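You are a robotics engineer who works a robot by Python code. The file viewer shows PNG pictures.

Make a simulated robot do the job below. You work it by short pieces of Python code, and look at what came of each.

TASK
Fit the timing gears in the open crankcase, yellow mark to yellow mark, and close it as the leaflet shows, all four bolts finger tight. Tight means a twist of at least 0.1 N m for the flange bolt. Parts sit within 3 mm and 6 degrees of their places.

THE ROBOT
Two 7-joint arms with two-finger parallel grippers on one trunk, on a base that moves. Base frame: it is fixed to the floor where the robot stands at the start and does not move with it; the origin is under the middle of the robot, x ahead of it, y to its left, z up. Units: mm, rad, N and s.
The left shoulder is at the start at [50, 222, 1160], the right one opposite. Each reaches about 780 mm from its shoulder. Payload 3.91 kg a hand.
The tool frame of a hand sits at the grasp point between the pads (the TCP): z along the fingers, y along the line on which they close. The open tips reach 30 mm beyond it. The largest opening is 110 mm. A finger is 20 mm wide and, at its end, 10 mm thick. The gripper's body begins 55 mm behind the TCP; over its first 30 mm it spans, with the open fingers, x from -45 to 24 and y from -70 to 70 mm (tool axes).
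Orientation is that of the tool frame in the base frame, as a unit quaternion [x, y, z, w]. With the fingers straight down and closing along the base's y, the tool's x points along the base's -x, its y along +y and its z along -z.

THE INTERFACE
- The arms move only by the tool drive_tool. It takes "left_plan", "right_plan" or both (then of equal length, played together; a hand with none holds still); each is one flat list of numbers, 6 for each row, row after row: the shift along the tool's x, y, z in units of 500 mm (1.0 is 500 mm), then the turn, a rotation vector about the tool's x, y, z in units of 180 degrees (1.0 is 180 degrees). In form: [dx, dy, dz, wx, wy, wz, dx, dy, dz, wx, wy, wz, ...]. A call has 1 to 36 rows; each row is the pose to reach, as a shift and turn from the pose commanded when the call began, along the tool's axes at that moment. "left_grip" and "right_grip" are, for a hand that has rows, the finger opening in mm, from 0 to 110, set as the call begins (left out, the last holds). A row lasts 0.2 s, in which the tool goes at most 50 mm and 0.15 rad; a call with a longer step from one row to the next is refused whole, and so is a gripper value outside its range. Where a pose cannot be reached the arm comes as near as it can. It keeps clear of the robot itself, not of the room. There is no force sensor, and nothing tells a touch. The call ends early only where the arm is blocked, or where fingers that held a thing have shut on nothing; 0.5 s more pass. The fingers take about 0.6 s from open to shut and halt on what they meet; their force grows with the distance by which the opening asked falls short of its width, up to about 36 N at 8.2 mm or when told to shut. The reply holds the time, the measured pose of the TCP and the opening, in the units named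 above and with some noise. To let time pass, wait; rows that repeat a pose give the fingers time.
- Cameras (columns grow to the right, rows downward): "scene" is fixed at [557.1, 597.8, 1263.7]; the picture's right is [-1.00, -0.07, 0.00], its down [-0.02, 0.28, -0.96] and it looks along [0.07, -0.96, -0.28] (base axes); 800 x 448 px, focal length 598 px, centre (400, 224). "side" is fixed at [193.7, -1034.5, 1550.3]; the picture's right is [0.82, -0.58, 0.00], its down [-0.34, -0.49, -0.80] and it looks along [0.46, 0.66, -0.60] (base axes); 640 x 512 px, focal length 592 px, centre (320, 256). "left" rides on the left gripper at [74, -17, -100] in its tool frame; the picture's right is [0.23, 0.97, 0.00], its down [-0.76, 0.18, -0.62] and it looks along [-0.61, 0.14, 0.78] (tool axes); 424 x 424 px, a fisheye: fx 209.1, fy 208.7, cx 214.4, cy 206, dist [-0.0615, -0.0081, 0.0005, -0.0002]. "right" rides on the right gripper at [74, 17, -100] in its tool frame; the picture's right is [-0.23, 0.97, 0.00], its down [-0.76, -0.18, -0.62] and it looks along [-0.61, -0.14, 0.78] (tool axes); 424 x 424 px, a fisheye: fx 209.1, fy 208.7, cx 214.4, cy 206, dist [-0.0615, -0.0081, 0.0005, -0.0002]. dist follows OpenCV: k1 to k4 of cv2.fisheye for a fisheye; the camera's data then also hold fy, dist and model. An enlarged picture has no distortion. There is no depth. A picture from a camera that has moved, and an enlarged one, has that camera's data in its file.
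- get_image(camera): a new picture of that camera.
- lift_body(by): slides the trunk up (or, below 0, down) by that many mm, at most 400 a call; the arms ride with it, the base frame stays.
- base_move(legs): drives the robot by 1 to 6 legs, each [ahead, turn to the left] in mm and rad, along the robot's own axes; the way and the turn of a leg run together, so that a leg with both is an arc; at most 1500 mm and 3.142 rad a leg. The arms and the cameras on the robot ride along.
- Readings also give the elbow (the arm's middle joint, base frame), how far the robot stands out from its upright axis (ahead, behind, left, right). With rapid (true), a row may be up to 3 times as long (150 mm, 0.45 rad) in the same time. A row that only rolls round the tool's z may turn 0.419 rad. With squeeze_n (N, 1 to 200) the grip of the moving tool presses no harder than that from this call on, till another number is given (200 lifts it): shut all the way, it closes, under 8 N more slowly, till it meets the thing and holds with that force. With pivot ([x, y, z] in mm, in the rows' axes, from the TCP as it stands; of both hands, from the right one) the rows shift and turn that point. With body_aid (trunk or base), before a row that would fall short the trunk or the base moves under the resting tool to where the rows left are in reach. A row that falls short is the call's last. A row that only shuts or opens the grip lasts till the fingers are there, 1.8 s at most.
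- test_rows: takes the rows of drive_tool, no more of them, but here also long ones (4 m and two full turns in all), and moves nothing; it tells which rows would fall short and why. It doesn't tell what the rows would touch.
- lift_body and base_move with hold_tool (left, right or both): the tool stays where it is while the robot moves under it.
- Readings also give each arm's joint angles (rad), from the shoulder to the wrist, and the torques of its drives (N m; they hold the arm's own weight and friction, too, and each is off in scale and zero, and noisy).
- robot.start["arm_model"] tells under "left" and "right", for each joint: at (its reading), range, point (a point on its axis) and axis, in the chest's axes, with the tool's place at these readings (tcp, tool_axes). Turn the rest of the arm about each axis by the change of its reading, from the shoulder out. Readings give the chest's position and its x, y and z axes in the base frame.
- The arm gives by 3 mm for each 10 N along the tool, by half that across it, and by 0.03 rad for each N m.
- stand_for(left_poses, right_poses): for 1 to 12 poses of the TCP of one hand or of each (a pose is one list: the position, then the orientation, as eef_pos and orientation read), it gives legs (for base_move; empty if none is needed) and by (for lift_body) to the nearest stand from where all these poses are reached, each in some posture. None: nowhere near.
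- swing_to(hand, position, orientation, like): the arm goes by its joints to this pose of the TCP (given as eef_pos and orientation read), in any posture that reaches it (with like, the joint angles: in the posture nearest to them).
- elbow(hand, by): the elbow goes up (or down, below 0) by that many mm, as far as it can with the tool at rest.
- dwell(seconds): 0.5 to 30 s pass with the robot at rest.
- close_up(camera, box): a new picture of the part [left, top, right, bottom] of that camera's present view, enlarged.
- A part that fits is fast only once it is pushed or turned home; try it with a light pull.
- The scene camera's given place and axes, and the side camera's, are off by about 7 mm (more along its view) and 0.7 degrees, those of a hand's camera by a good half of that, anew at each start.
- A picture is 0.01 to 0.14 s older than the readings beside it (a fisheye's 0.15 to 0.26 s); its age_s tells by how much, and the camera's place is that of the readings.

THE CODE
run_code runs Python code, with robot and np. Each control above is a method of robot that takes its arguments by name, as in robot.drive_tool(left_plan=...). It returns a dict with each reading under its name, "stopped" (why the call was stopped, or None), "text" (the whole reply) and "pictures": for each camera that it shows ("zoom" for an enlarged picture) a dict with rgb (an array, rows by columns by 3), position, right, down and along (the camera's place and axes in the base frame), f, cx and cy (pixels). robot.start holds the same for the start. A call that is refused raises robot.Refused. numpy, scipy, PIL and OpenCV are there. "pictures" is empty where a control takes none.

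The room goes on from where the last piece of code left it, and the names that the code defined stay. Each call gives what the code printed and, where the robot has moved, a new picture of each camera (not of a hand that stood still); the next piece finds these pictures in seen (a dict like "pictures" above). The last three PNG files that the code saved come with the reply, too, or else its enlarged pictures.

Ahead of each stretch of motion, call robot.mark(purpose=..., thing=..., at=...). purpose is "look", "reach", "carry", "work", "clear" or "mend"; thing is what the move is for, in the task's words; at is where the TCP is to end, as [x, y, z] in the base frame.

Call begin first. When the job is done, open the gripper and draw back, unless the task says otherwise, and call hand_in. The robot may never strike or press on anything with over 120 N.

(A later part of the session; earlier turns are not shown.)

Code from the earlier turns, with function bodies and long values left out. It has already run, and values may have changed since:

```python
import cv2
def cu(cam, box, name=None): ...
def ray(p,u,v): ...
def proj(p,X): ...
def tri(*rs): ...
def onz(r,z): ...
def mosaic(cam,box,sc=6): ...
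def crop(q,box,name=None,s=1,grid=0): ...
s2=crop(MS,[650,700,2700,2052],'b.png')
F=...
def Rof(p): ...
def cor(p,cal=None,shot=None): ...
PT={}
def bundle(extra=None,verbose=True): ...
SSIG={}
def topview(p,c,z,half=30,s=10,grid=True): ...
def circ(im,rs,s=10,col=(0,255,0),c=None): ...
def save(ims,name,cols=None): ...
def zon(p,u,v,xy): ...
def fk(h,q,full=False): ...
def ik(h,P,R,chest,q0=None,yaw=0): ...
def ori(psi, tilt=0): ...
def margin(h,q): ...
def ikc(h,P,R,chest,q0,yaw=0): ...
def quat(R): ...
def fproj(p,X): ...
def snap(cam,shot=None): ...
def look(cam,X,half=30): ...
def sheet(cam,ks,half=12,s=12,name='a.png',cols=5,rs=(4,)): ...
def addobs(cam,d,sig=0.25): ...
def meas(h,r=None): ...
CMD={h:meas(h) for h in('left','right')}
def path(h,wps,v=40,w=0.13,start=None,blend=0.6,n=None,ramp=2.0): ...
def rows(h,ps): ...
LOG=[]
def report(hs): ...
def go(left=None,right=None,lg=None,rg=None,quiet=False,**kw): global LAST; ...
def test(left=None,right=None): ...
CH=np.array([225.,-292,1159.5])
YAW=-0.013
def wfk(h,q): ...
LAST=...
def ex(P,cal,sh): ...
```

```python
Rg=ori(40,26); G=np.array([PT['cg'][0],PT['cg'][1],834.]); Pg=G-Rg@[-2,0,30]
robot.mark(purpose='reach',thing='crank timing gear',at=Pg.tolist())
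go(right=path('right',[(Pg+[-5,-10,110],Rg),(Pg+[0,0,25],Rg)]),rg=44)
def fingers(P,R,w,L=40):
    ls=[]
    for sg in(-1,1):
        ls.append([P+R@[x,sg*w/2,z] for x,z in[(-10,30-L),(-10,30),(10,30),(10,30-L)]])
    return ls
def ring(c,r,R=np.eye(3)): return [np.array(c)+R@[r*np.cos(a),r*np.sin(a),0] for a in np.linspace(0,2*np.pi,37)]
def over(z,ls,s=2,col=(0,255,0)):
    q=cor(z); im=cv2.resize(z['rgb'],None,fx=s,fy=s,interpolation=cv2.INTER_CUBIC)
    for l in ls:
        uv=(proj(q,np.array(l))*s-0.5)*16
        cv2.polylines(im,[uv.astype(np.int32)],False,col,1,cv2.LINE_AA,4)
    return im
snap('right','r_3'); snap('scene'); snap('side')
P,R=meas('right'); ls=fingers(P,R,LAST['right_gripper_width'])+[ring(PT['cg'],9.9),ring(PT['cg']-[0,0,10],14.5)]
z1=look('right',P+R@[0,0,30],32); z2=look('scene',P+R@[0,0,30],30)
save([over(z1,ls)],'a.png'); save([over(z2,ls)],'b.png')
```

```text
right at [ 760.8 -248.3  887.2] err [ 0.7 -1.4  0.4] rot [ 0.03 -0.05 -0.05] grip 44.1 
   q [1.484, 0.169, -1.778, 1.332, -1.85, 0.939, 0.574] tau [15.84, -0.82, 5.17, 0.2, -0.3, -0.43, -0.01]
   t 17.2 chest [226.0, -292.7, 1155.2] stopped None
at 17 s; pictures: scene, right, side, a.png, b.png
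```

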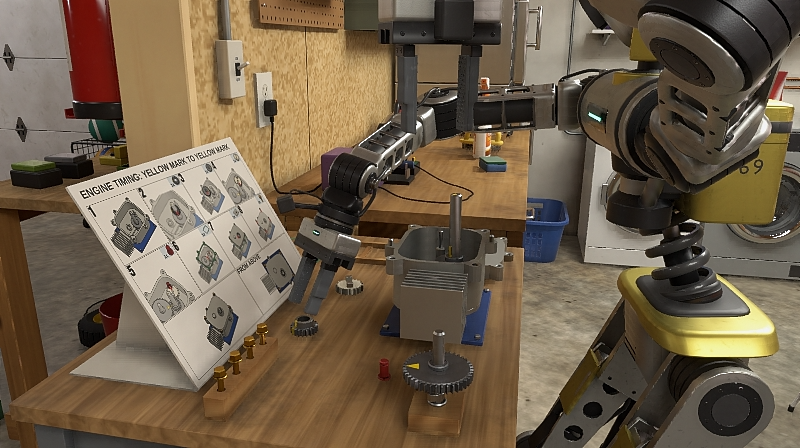

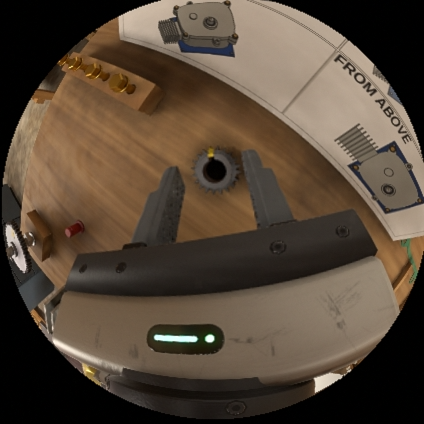

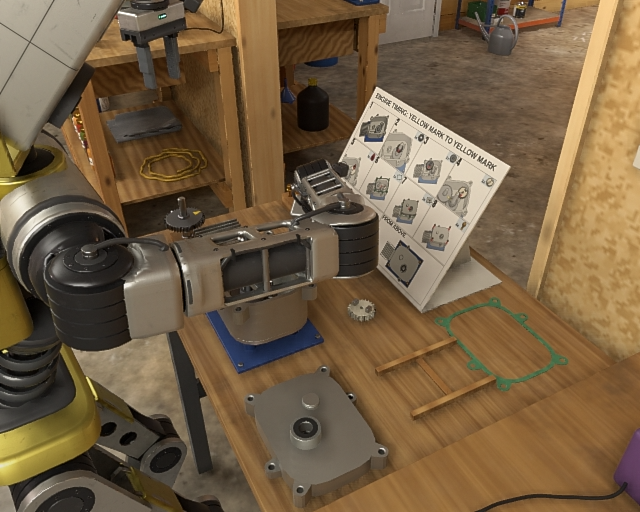

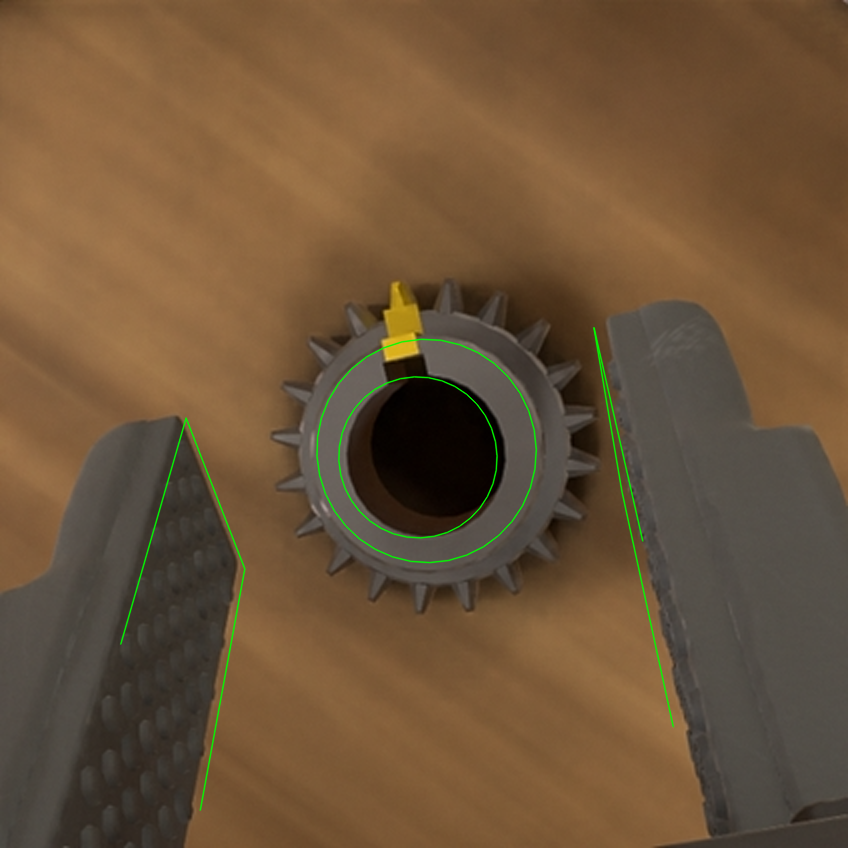

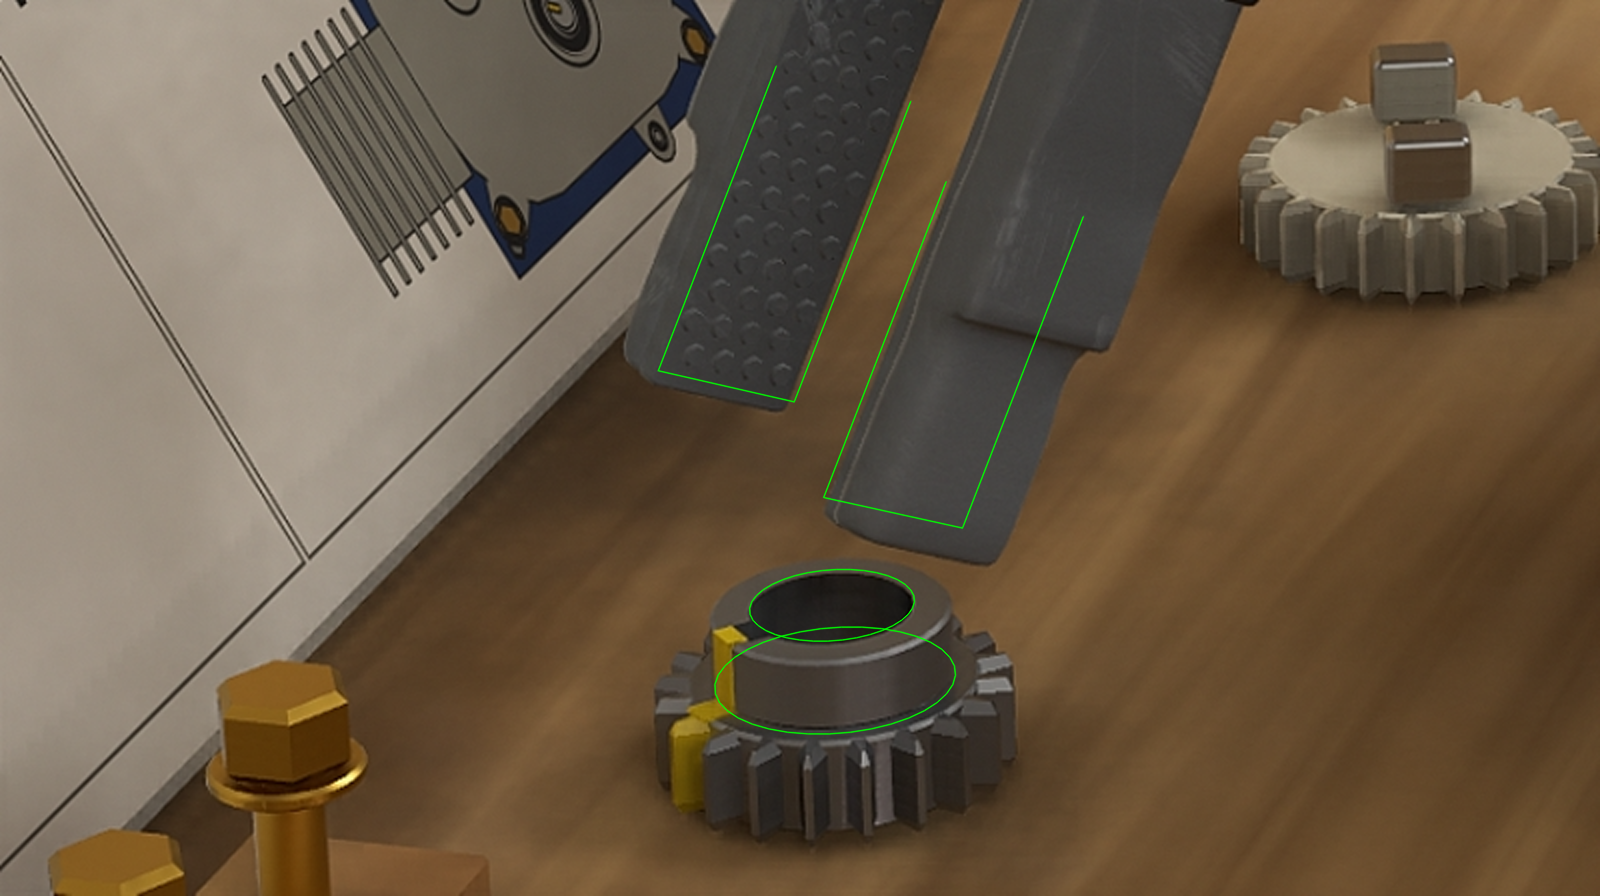

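```python
go(right=path('right',[Pg+[0,0,1.0]],v=15))
go(right=[CMD['right']],rg=0,squeeze_n=28)
snap('right','r_4'); snap('scene')
P,R=meas('right'); ls=fingers(*CMD['right'],LAST['right_gripper_width'])+[ring(PT['cg'],9.9)]
z1=look('right',PT['cg'],24); z2=look('scene',PT['cg'],30)
save([over(z1,fingers(P,R,LAST['right_gripper_width'])+[ring(PT['cg'],9.9)])],'a.png'); save([over(z2,ls)],'b.png')
```

```text
right at [ 759.6 -247.5  861.1] err [-0.5 -0.6 -1.7] rot [ 0.02  0.06 -0.14] grip 44.1 
   q [1.438, 0.154, -1.798, 1.299, -1.883, 0.902, 0.576] tau [15.64, -0.62, 4.88, 0.45, -0.23, -0.51, -0.07]
   t 18.3 chest [226.0, -292.6, 1155.2] stopped None
right at [ 759.6 -246.9  864. ] err [-0.5 -0.   1.2] rot [-0.09 -0.36 -0.07] grip 27.6 
   q [1.442, 0.155, -1.799, 1.307, -1.892, 0.902, 0.585] tau [15.03, -0.29, 4.1, 0.81, -0.12, -0.41, 0.02]
   t 19.4 chest [225.8, -292.6, 1155.2] stopped None
at 19 s; pictures: scene, right, side, a.png, b.png
```

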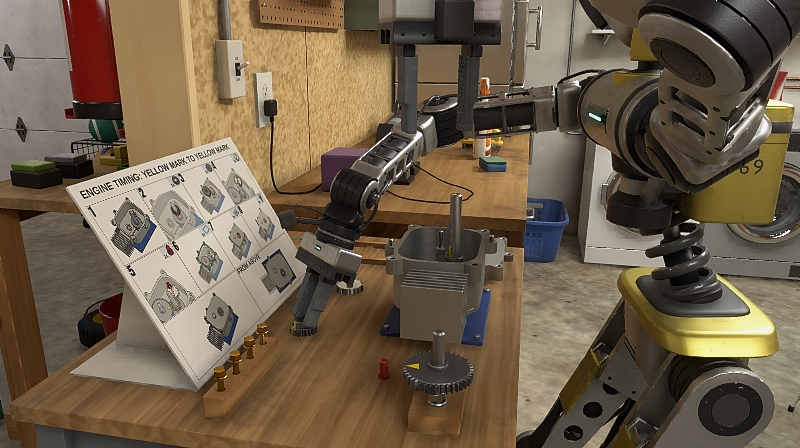

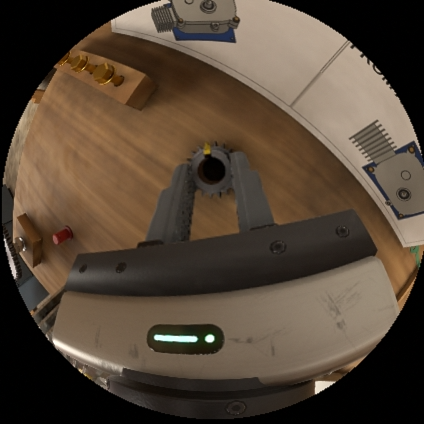

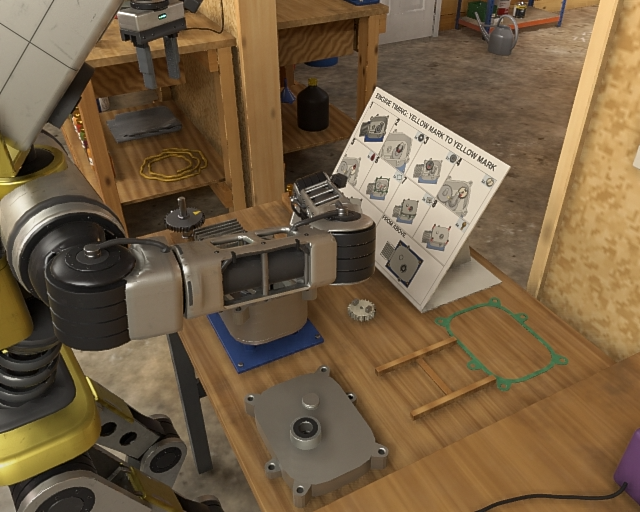

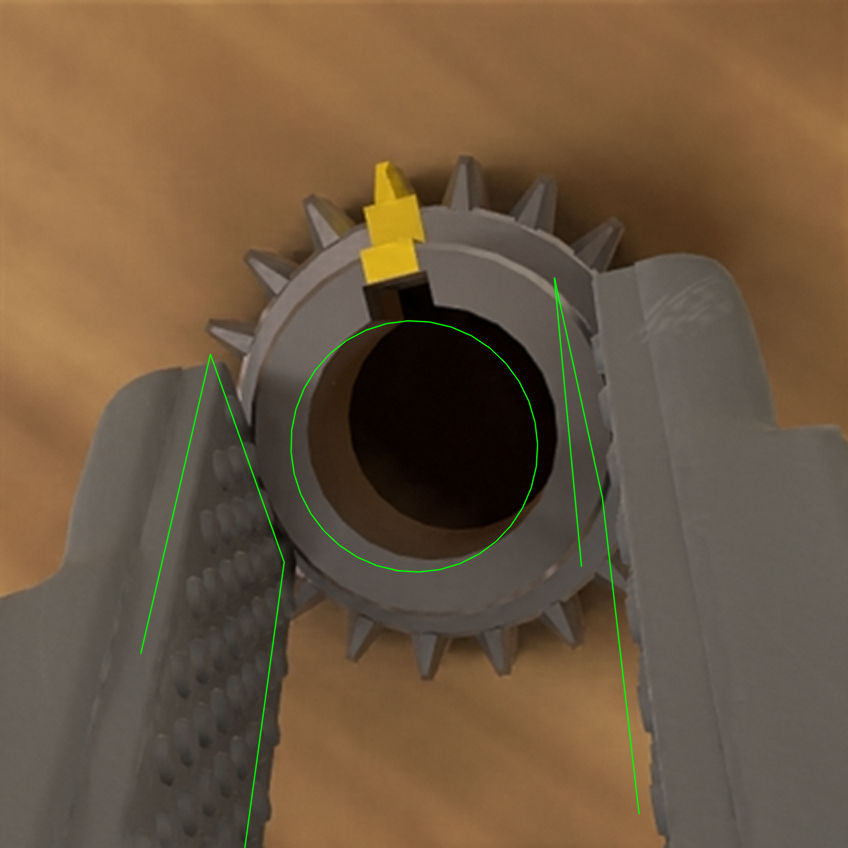

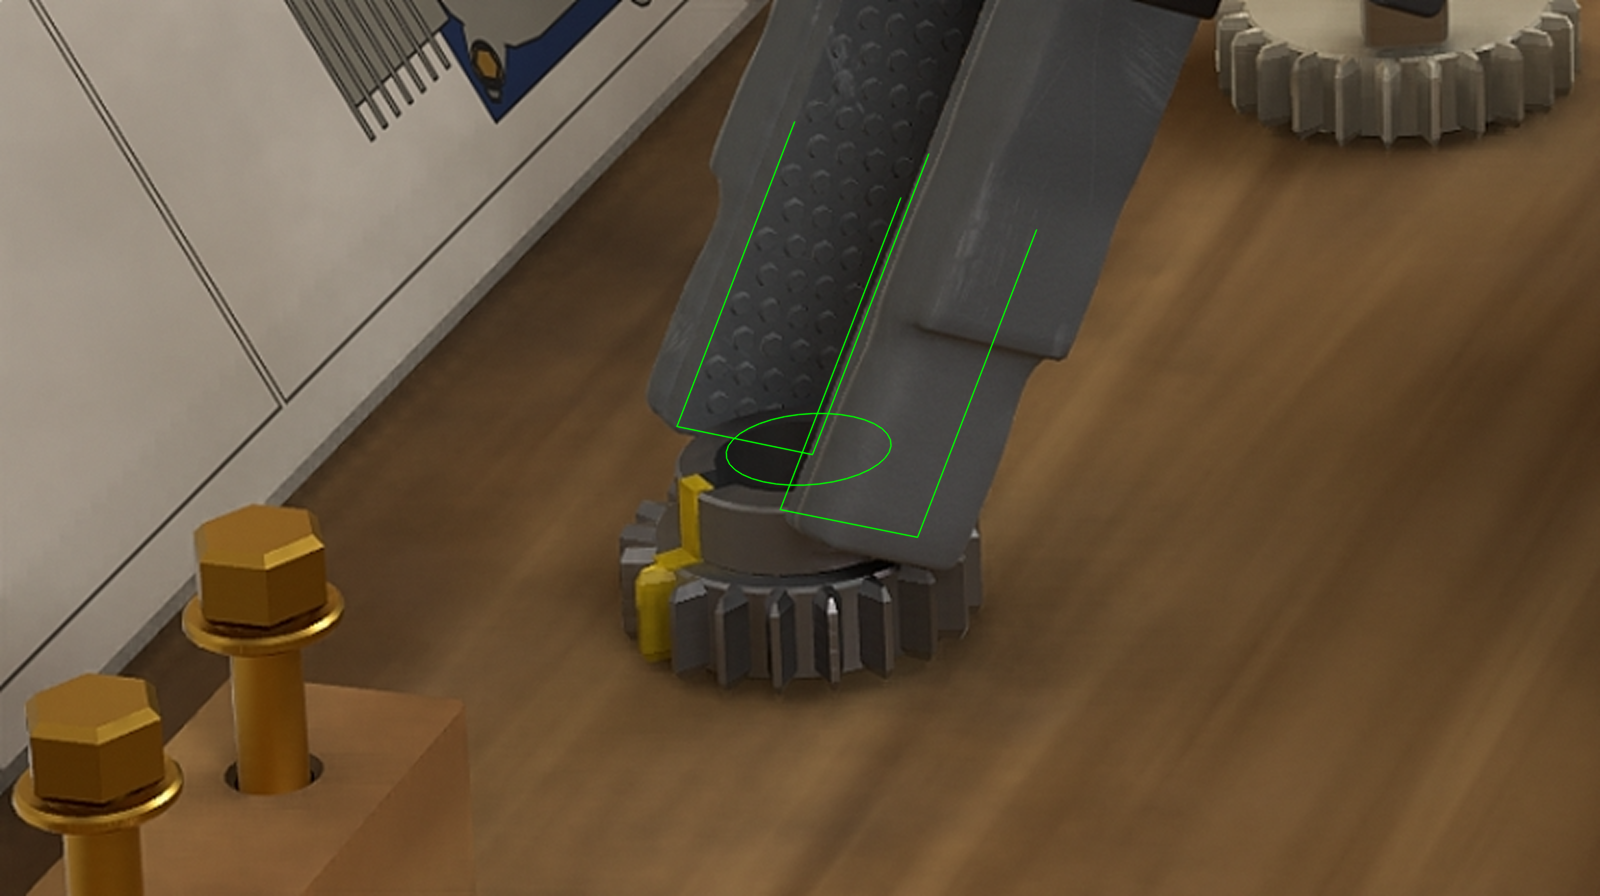

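```python
zgrip=z1
Rp=ori(47.5,26); Pc=np.array([PT['crank'][0],PT['crank'][1],835.+215])-Rp@[-1.5,0,30]
ps=path('right',[Pg+[-5,0,150],(Pc+[70,30,12],Rp),(Pc,Rp)],v=36)
test(right=ps+[(Pc-[0,0,115],Rp)])
robot.mark(purpose='carry',thing='crank timing gear',at=Pc.tolist())
go(right=ps)
snap('right','r_5'); snap('scene'); snap('side')
P,R=meas('right'); top=np.array([PT['crank'][0],PT['crank'][1],839.7+215])
ls=[ring(top,9.9),ring(top-[0,0,22],9.9),ring(PT['crank'],7.5)]
z1=look('right',top,24); z2=look('scene',top-[0,0,15],34)
save([over(z1,fingers(P,R,LAST['right_gripper_width'])+ls)],'a.png'); save([over(z2,ls)],'b.png')
```

```text
every row is in reach
t: 21.0
left_eef_pos: [565.6, -10.4, 1200.6]
left_orientation: [0.833, -0.553, 0.001, 0.0]
left_gripper_width: 50.0
left_joint angles: [2.505, 1.082, -1.874, 1.89, -0.986, 1.93, -0.309]
left_joint torques: [7.51, -5.19, 4.85, -2.45, 0.02, 0.07, 0.06]
left_elbow: [379.7, 181.2, 1276.1]
right_eef_pos: [754.5, -248.3, 981.4]
right_orientation: [0.916, 0.332, 0.211, -0.078]
right_gripper_width: 0.0
right_joint angles: [1.632, 0.209, -1.669, 1.424, -1.735, 1.101, 0.567]
right_joint torques: [15.35, -0.28, 5.37, -0.47, -0.14, -0.46, -0.09]
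right_elbow: [567.1, -561.9, 1170.0]
right joints allow a turn about the tool's z of: [2.443, -3.491]
trunk travel left (down, up): [-397.0, 85.0]
robot x, y, heading: [227.2, -296.9, -0.012]
stands out: [575.0, 293.0, 544.0, 325.0]
chest position: [225.9, -292.7, 1155.2]
chest axes: [[0.9999, -0.0127, 0.0001], [0.0127, 0.9999, 0.0001], [-0.0001, -0.0001, 1.0]]
stopped in row 5 (right hand): the held thing left the tool; the commanded pose is now the measured one
Traceback (most recent call last):
  File "code21", line 7, in <module>
    go(right=ps)
    ~~^^^^^^^^^^
  File "code14", line 52, in go
    print(LAST['text']); raise RuntimeError('stopped: '+str(LAST['stopped']))
                         ^^^^^^^^^^^^^^^^^^^^^^^^^^^^^^^^^^^^^^^^^^^^^^^^^^^^
RuntimeError: stopped: stopped in row 5 (right hand): the held thing left the tool; the commanded pose is now the measured one
at 21 s; pictures: scene, right, side
```

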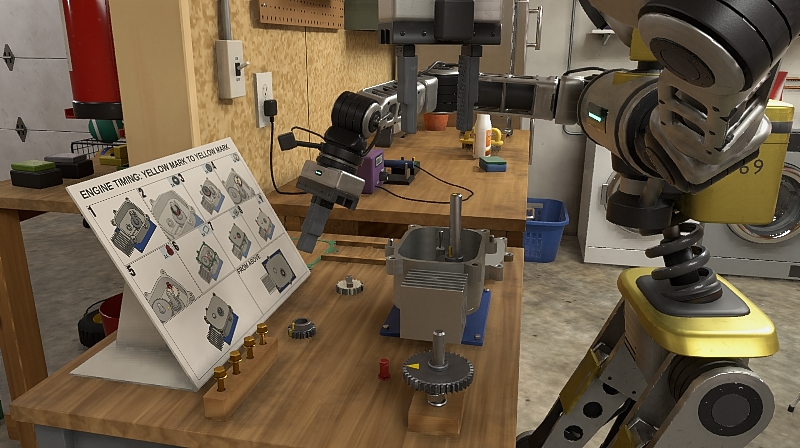

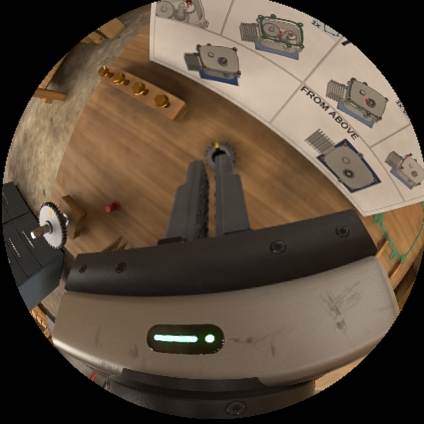

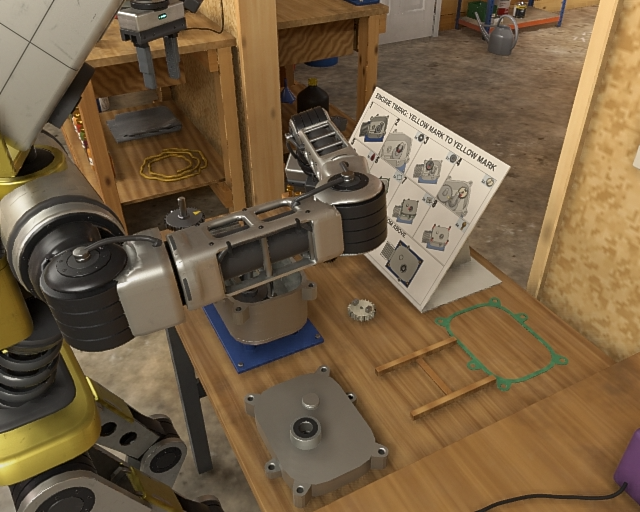

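```python
CMD['right']=meas('right')
snap('right','r_5'); snap('scene'); snap('side')
P,R=meas('right')
z1=look('right',P+R@[0,0,25],16); z2=look('scene',P+R@[0,0,20],20); z3=look('scene',[770,-232,835],25); z4=look('right',[772,-232,835],30)
save([over(z1,fingers(P,R,0)),over(z4,[ring(PT['cg'],9.9)])],'a.png'); save([over(z2,fingers(P,R,0)),over(z3,[ring(PT['cg'],9.9)])],'b.png',1)
save([circ(topview(z3,[772,-232],839.7),[9.9,14.5]),circ(topview(z4,[772,-232],839.7),[9.9,14.5])],'c.png')
for L,C in LOG[1:]:
    Rc=np.array(L['chest axes']).T; p,r_=fk('right',L['right_joint angles']); print(L['t'],Rc@p+L['chest position'],L['right_eef_pos'],C['right'][0])
```

```text
17.2 [ 761.389 -247.591  886.865] [760.8, -248.3, 887.2] [ 760.091 -246.874  886.841]
18.3 [ 760.395 -246.695  861.785] [759.6, -247.5, 861.1] [ 760.091 -246.874  862.841]
19.4 [ 760.09  -246.074  863.824] [759.6, -246.9, 864.0] [ 760.091 -246.874  862.841]
21.0 [ 754.738 -247.693  980.299] [754.5, -248.3, 981.4] [ 526.184 -343.793 1077.621]
at 21 s; pictures: a.png, b.png, c.png
```

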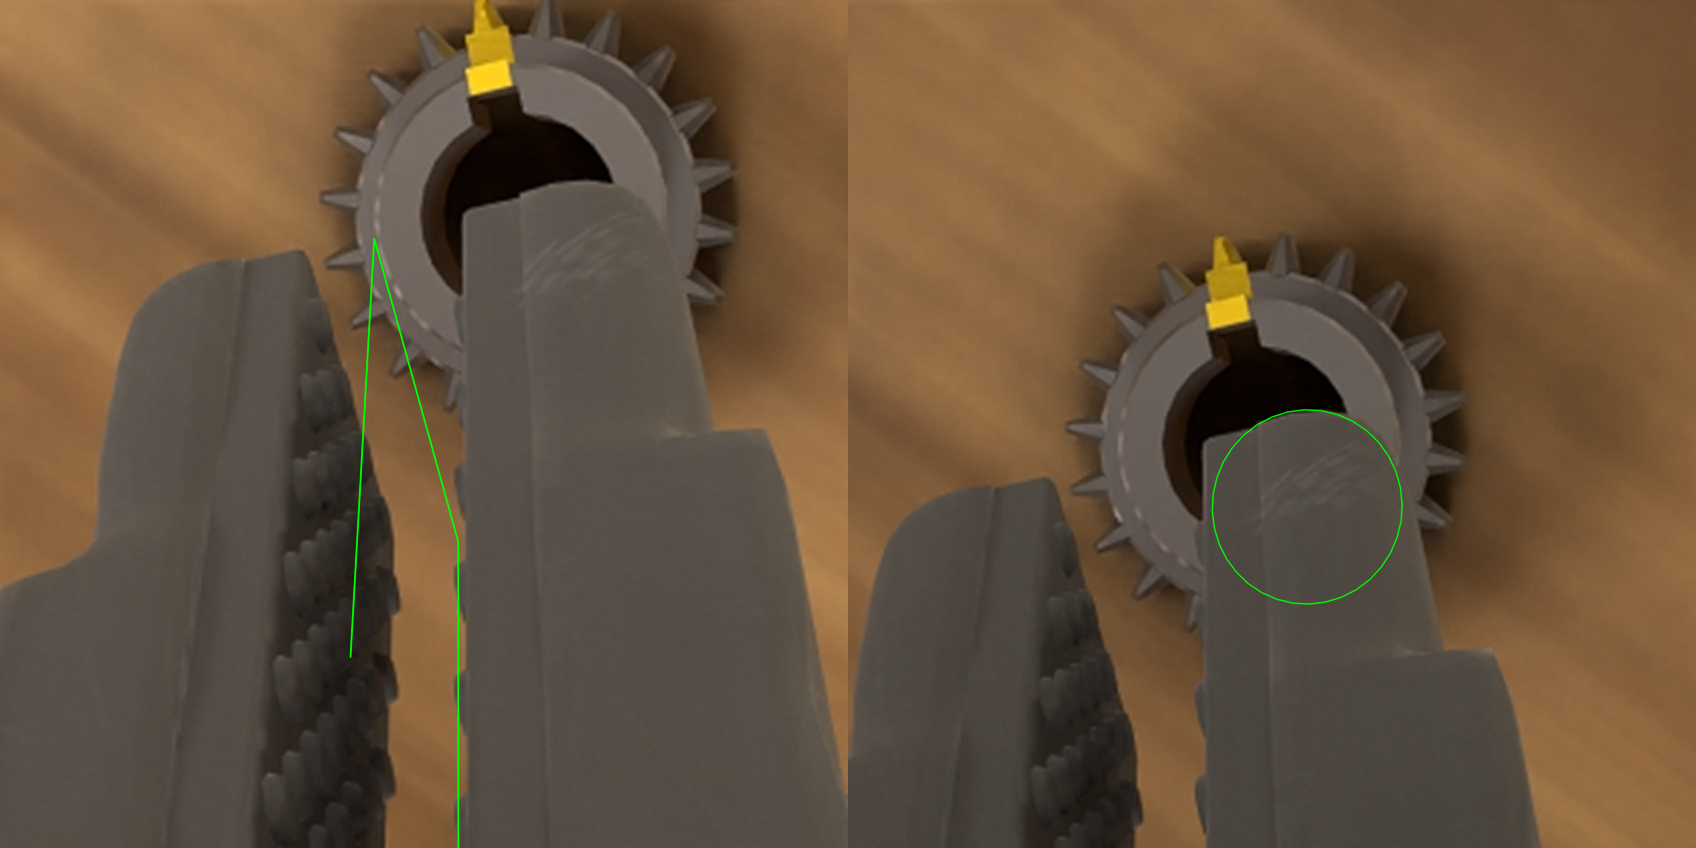

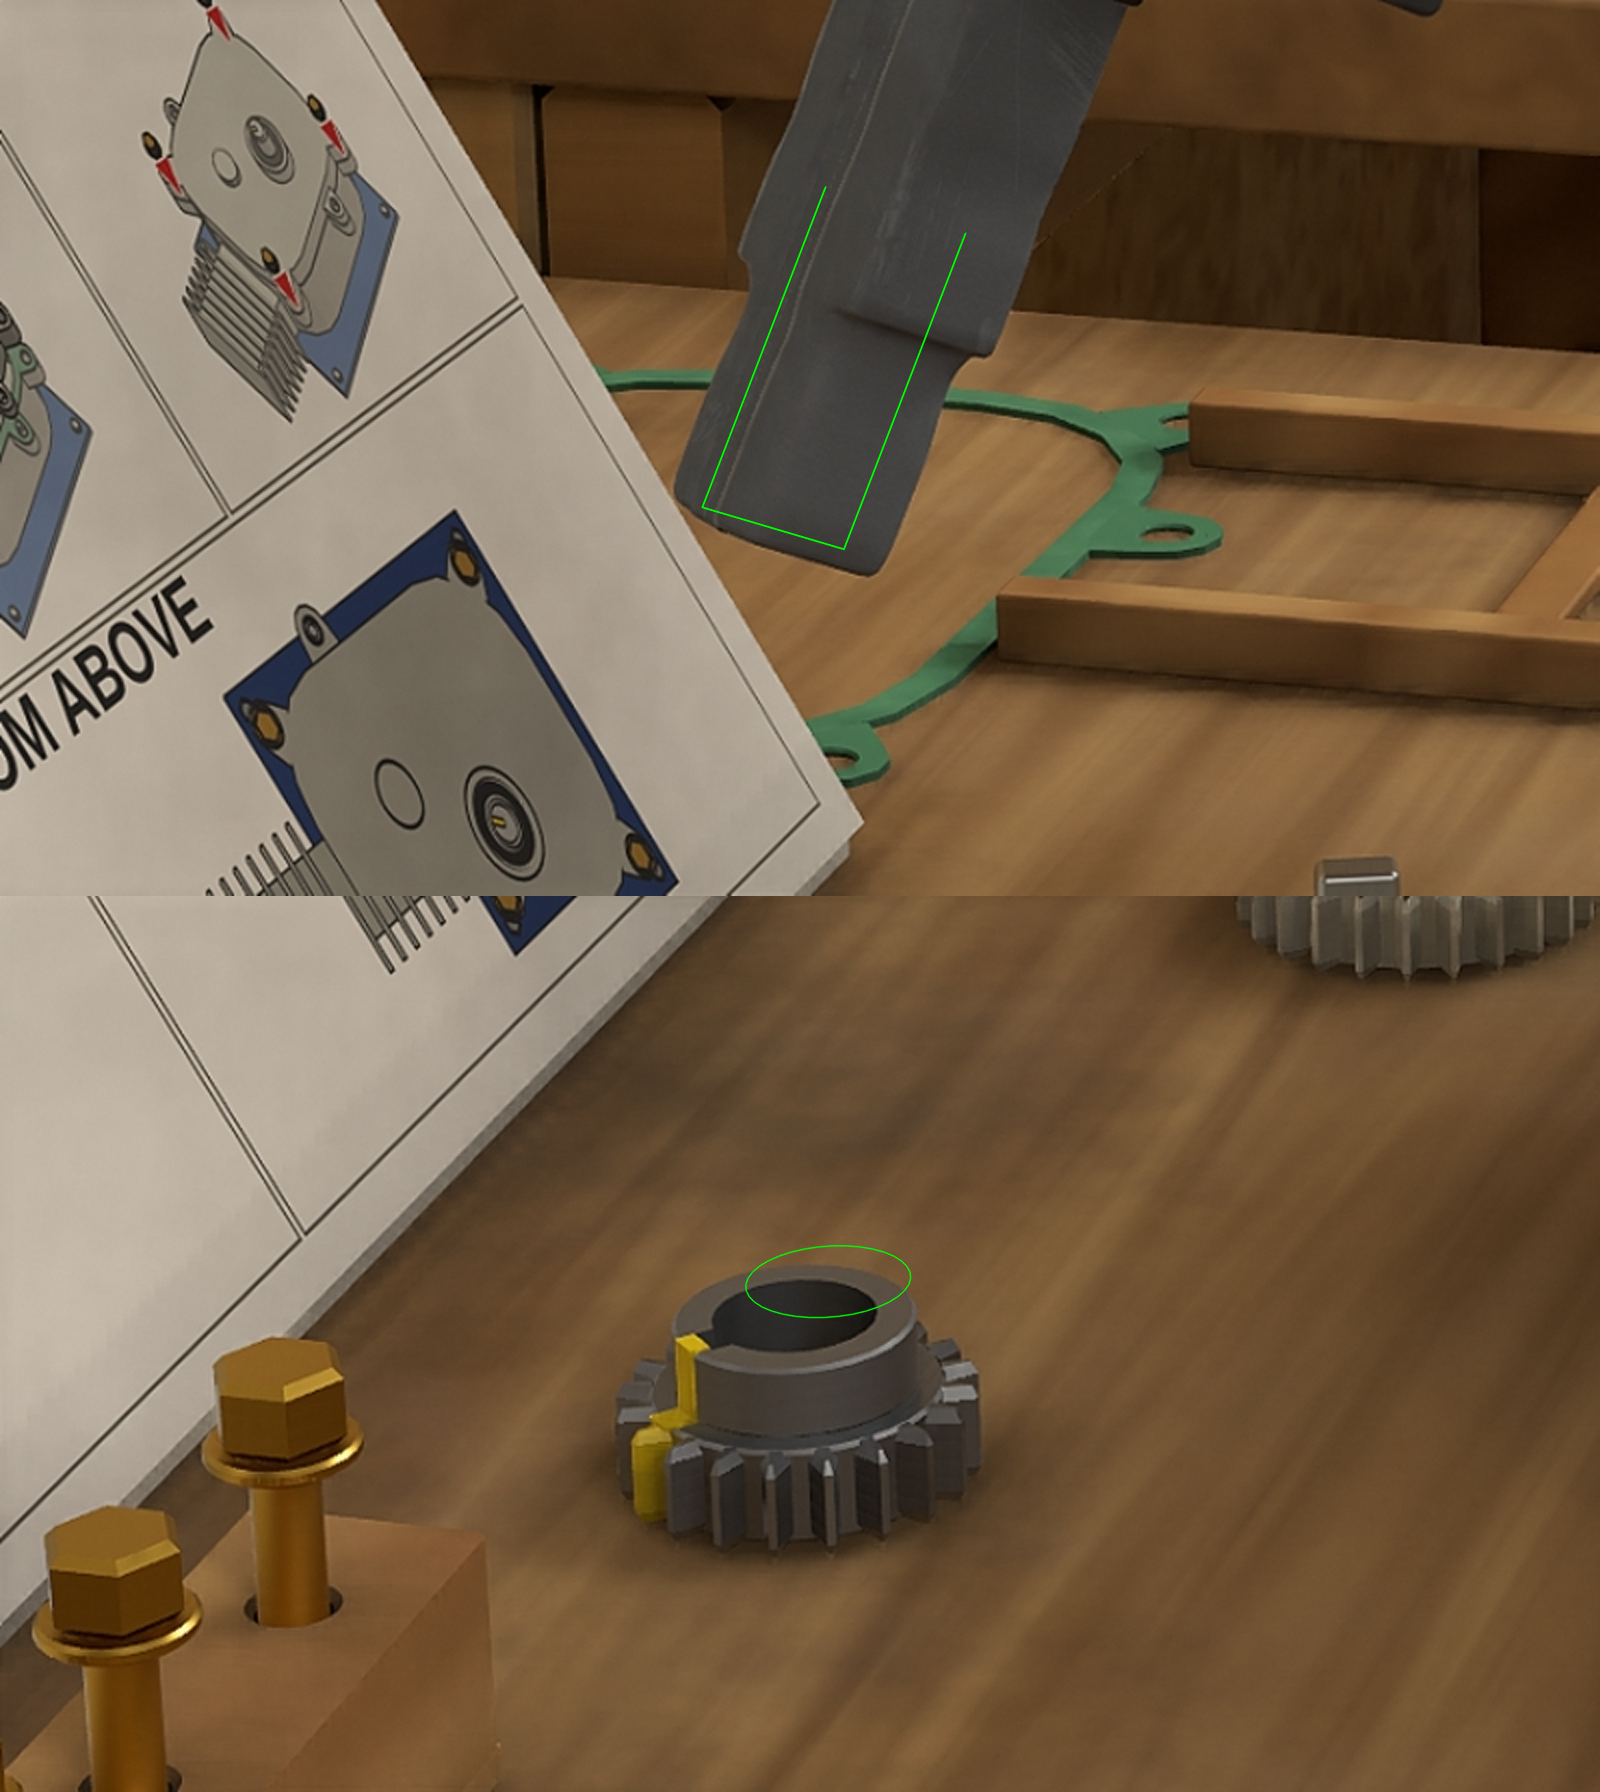

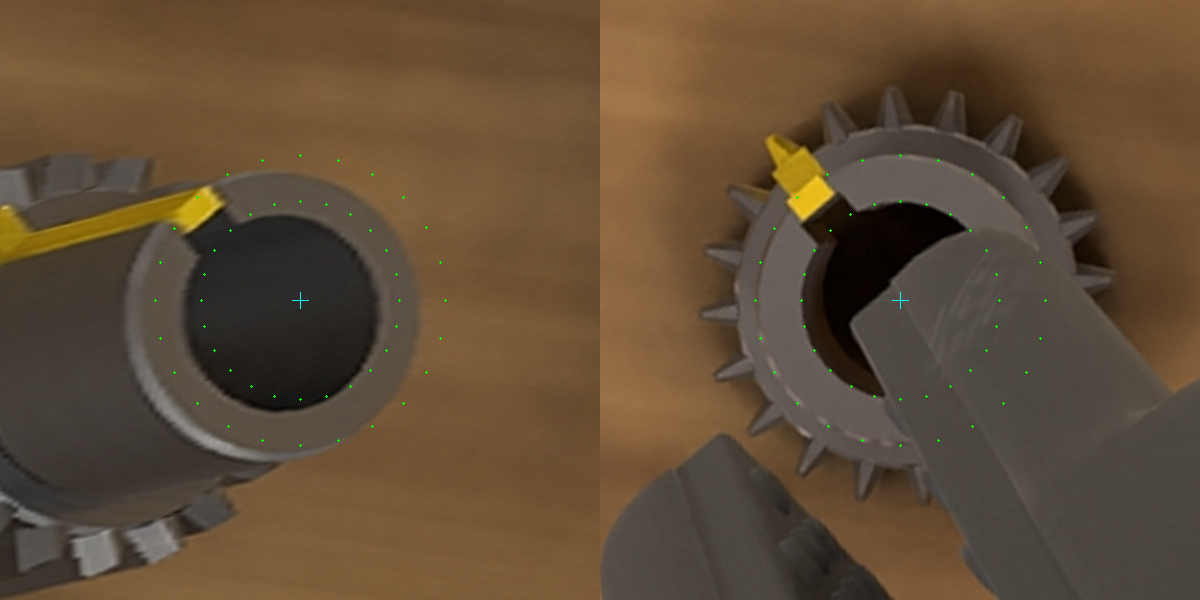

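```python
F.pop('cg',None) if False else None
CG=np.array([771.4,-231.6,839.7])
Rg=ori(40,3); Pg=np.array([CG[0],CG[1],831.6])-Rg@[0,0,31]
ps=path('right',[(Pg+[0,0,60],Rg),(Pg+[0,0,14],Rg)],v=25)
test(right=ps+[(Pg,Rg)])
robot.mark(purpose='mend',thing='crank timing gear',at=Pg.tolist())
go(right=ps+[ps[-1]],rg=36,squeeze_n=200)
def fingers(P,R,w,L=40):
    return [[P+R@[x,sg*w/2,z] for x,z in[(-10,31-L),(-10,31),(10,31),(10,31-L)]] for sg in(-1,1)]
snap('right','r_6'); snap('scene')
P,R=meas('right'); ls=fingers(P,R,LAST['right_gripper_width'])+[ring(CG,9.9),ring(CG-[0,0,9.4],14.5)]
z1=look('right',CG,26); z2=look('scene',CG,30)
save([over(z1,ls)],'a.png'); save([over(z2,ls)],'b.png')
```

```text
every row is in reach
right at [ 770.  -233.9  874.2] err [-0.2 -1.3 -2.4] rot [0.24 0.04 0.03] grip 36.0 
   q [1.443, -0.211, -1.731, 0.637, -1.543, 1.337, 0.145] tau [16.43, -1.02, 2.83, 0.07, -0.08, -0.24, -0.01]
   t 22.8 chest [226.0, -292.6, 1155.2] stopped None
at 23 s; pictures: scene, right, side, a.png, b.png
```

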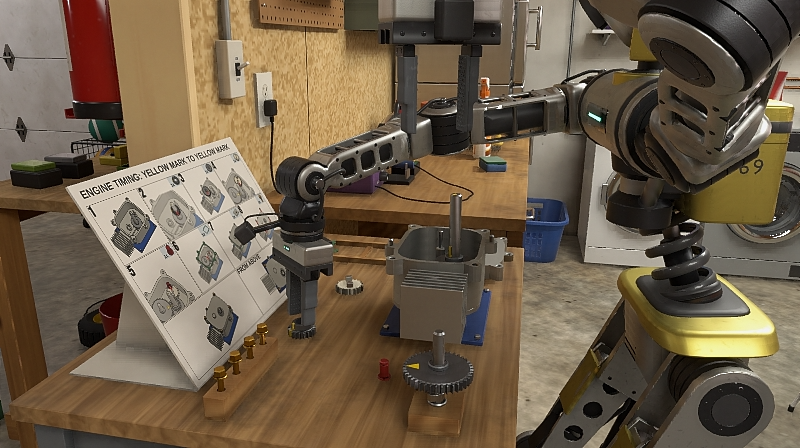

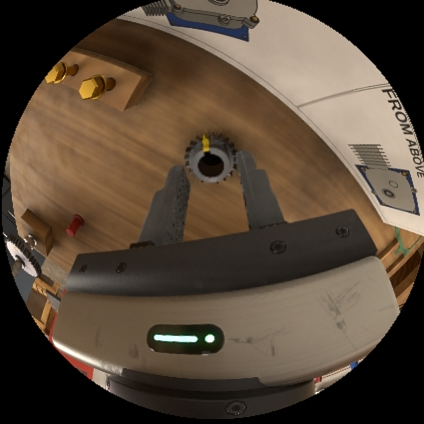

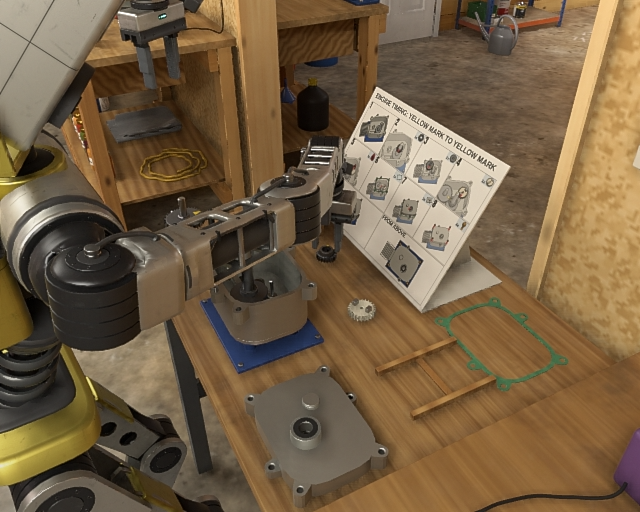

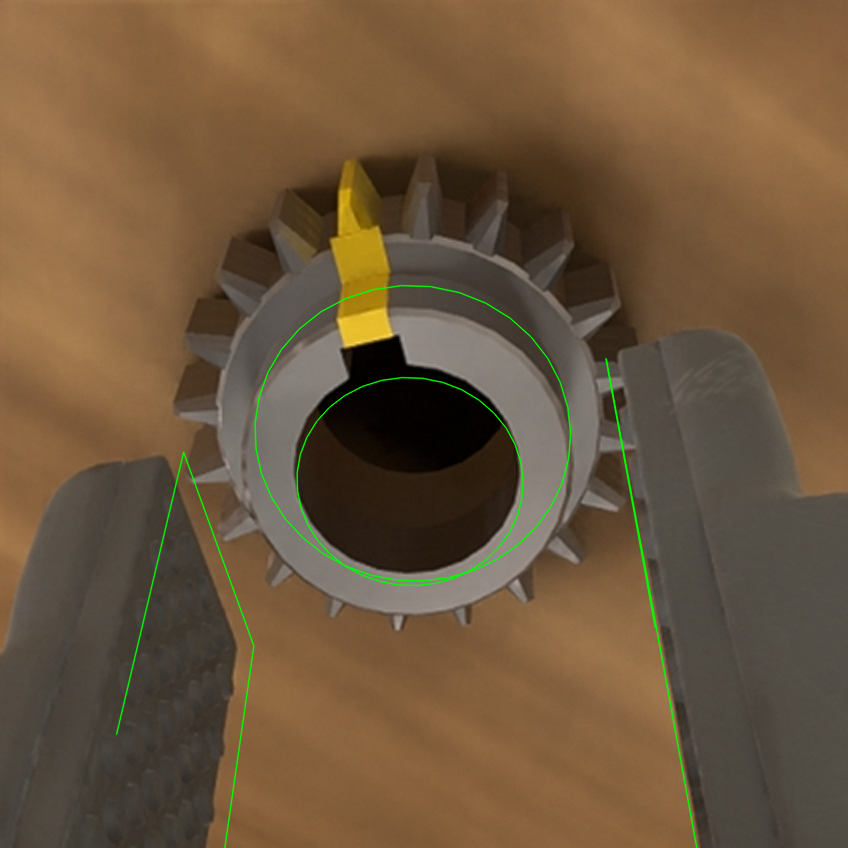

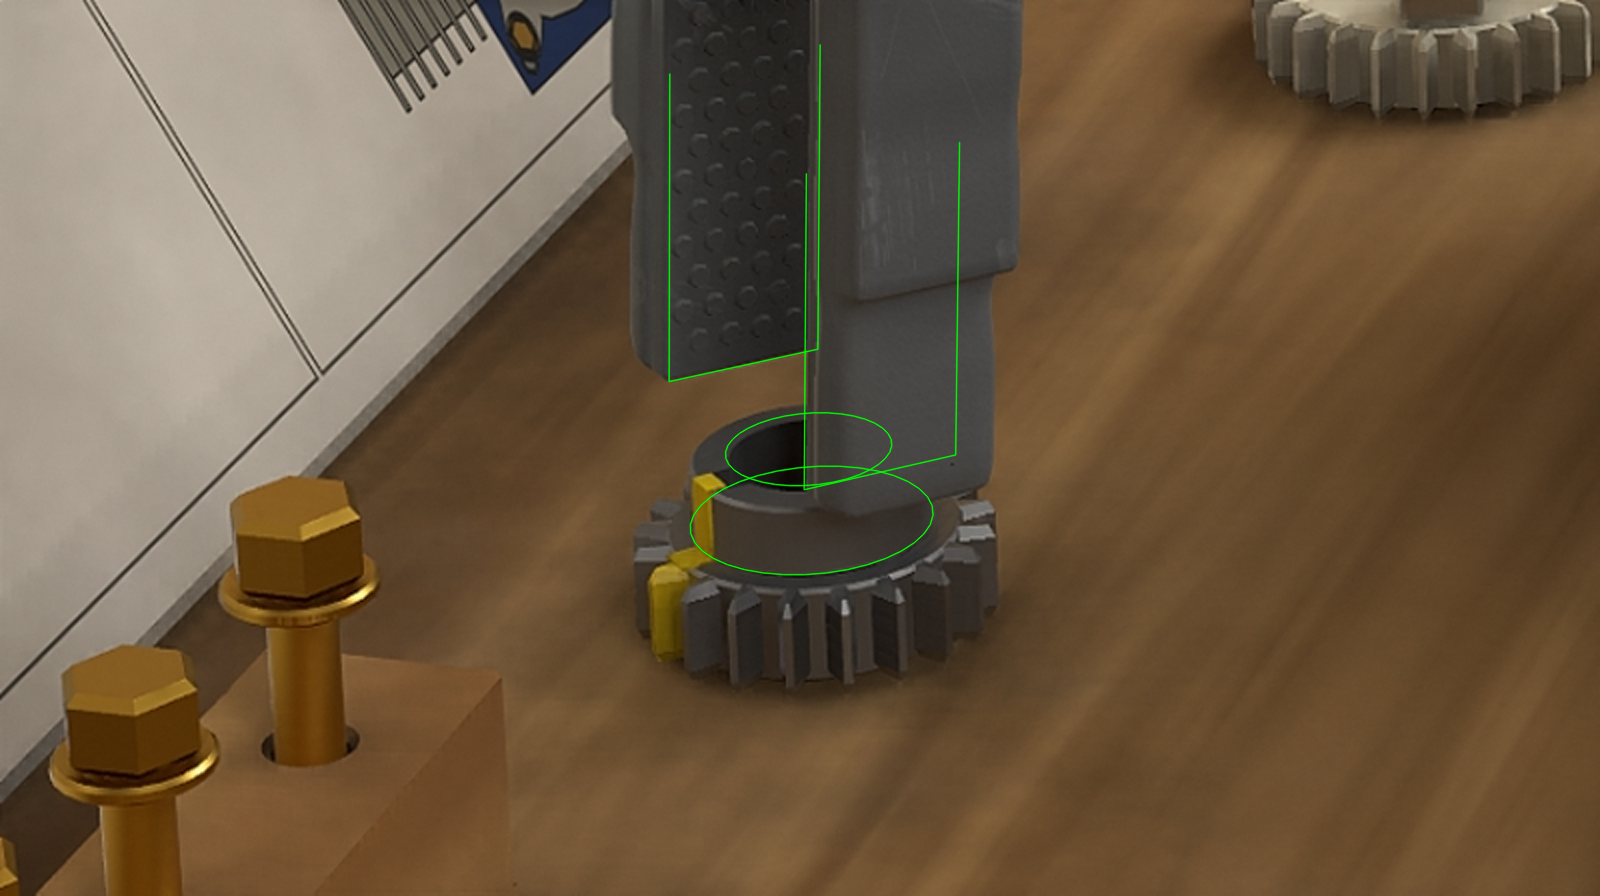

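```python
CMD['right']=(CMD['right'][0]+[-0.3,-1.0,-2.0],CMD['right'][1])
go(right=path('right',[Pg],v=8))
go(right=[CMD['right']],rg=0)
robot.mark(purpose='carry',thing='crank timing gear',at=[533,-336,1077])
go(right=path('right',[Pg+[-1,0,14]],v=10))
snap('right','r_7'); snap('scene')
P,R=meas('right'); ls=fingers(P,R,LAST['right_gripper_width'])+[ring(CG+[-1,0,14],9.9),ring(CG+[-1,0,14-21],22)]
z1=look('right',CG+[0,0,14],26); z2=look('scene',CG+[0,0,10],30)
save([over(z1,ls)],'a.png'); save([over(z2,ls)],'b.png')
```

```text
right at [ 770.1 -232.8  862.3] err [-0.1 -0.2 -0.3] rot [ 0.17 -0.11  0.03] grip 36.0 
   q [1.419, -0.229, -1.738, 0.595, -1.55, 1.319, 0.126] tau [16.18, -1.23, 2.72, -0.03, -0.03, -0.18, -0.04]
   t 23.9 chest [226.0, -292.6, 1155.2] stopped None
right at [ 770.  -232.8  862.2] err [-0.2 -0.2 -0.4] rot [ 0.13 -0.    0.03] grip 27.4 
   q [1.419, -0.23, -1.738, 0.595, -1.55, 1.319, 0.126] tau [16.64, -0.9, 2.76, 0.12, -0.02, -0.18, -0.05]
   t 24.5 chest [226.0, -292.6, 1155.2] stopped None
right at [ 769.3 -231.9  878.9] err [0.1 0.7 2.3] rot [ 0.17 -0.11  0.03] grip 27.4 
   q [1.449, -0.209, -1.73, 0.641, -1.543, 1.34, 0.148] tau [17.22, -0.98, 3.35, -0.18, 0.06, -0.04, -0.11]
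   t 25.6 chest [226.1, -292.6, 1155.2] stopped None
at 26 s; pictures: scene, right, side, a.png, b.png
```

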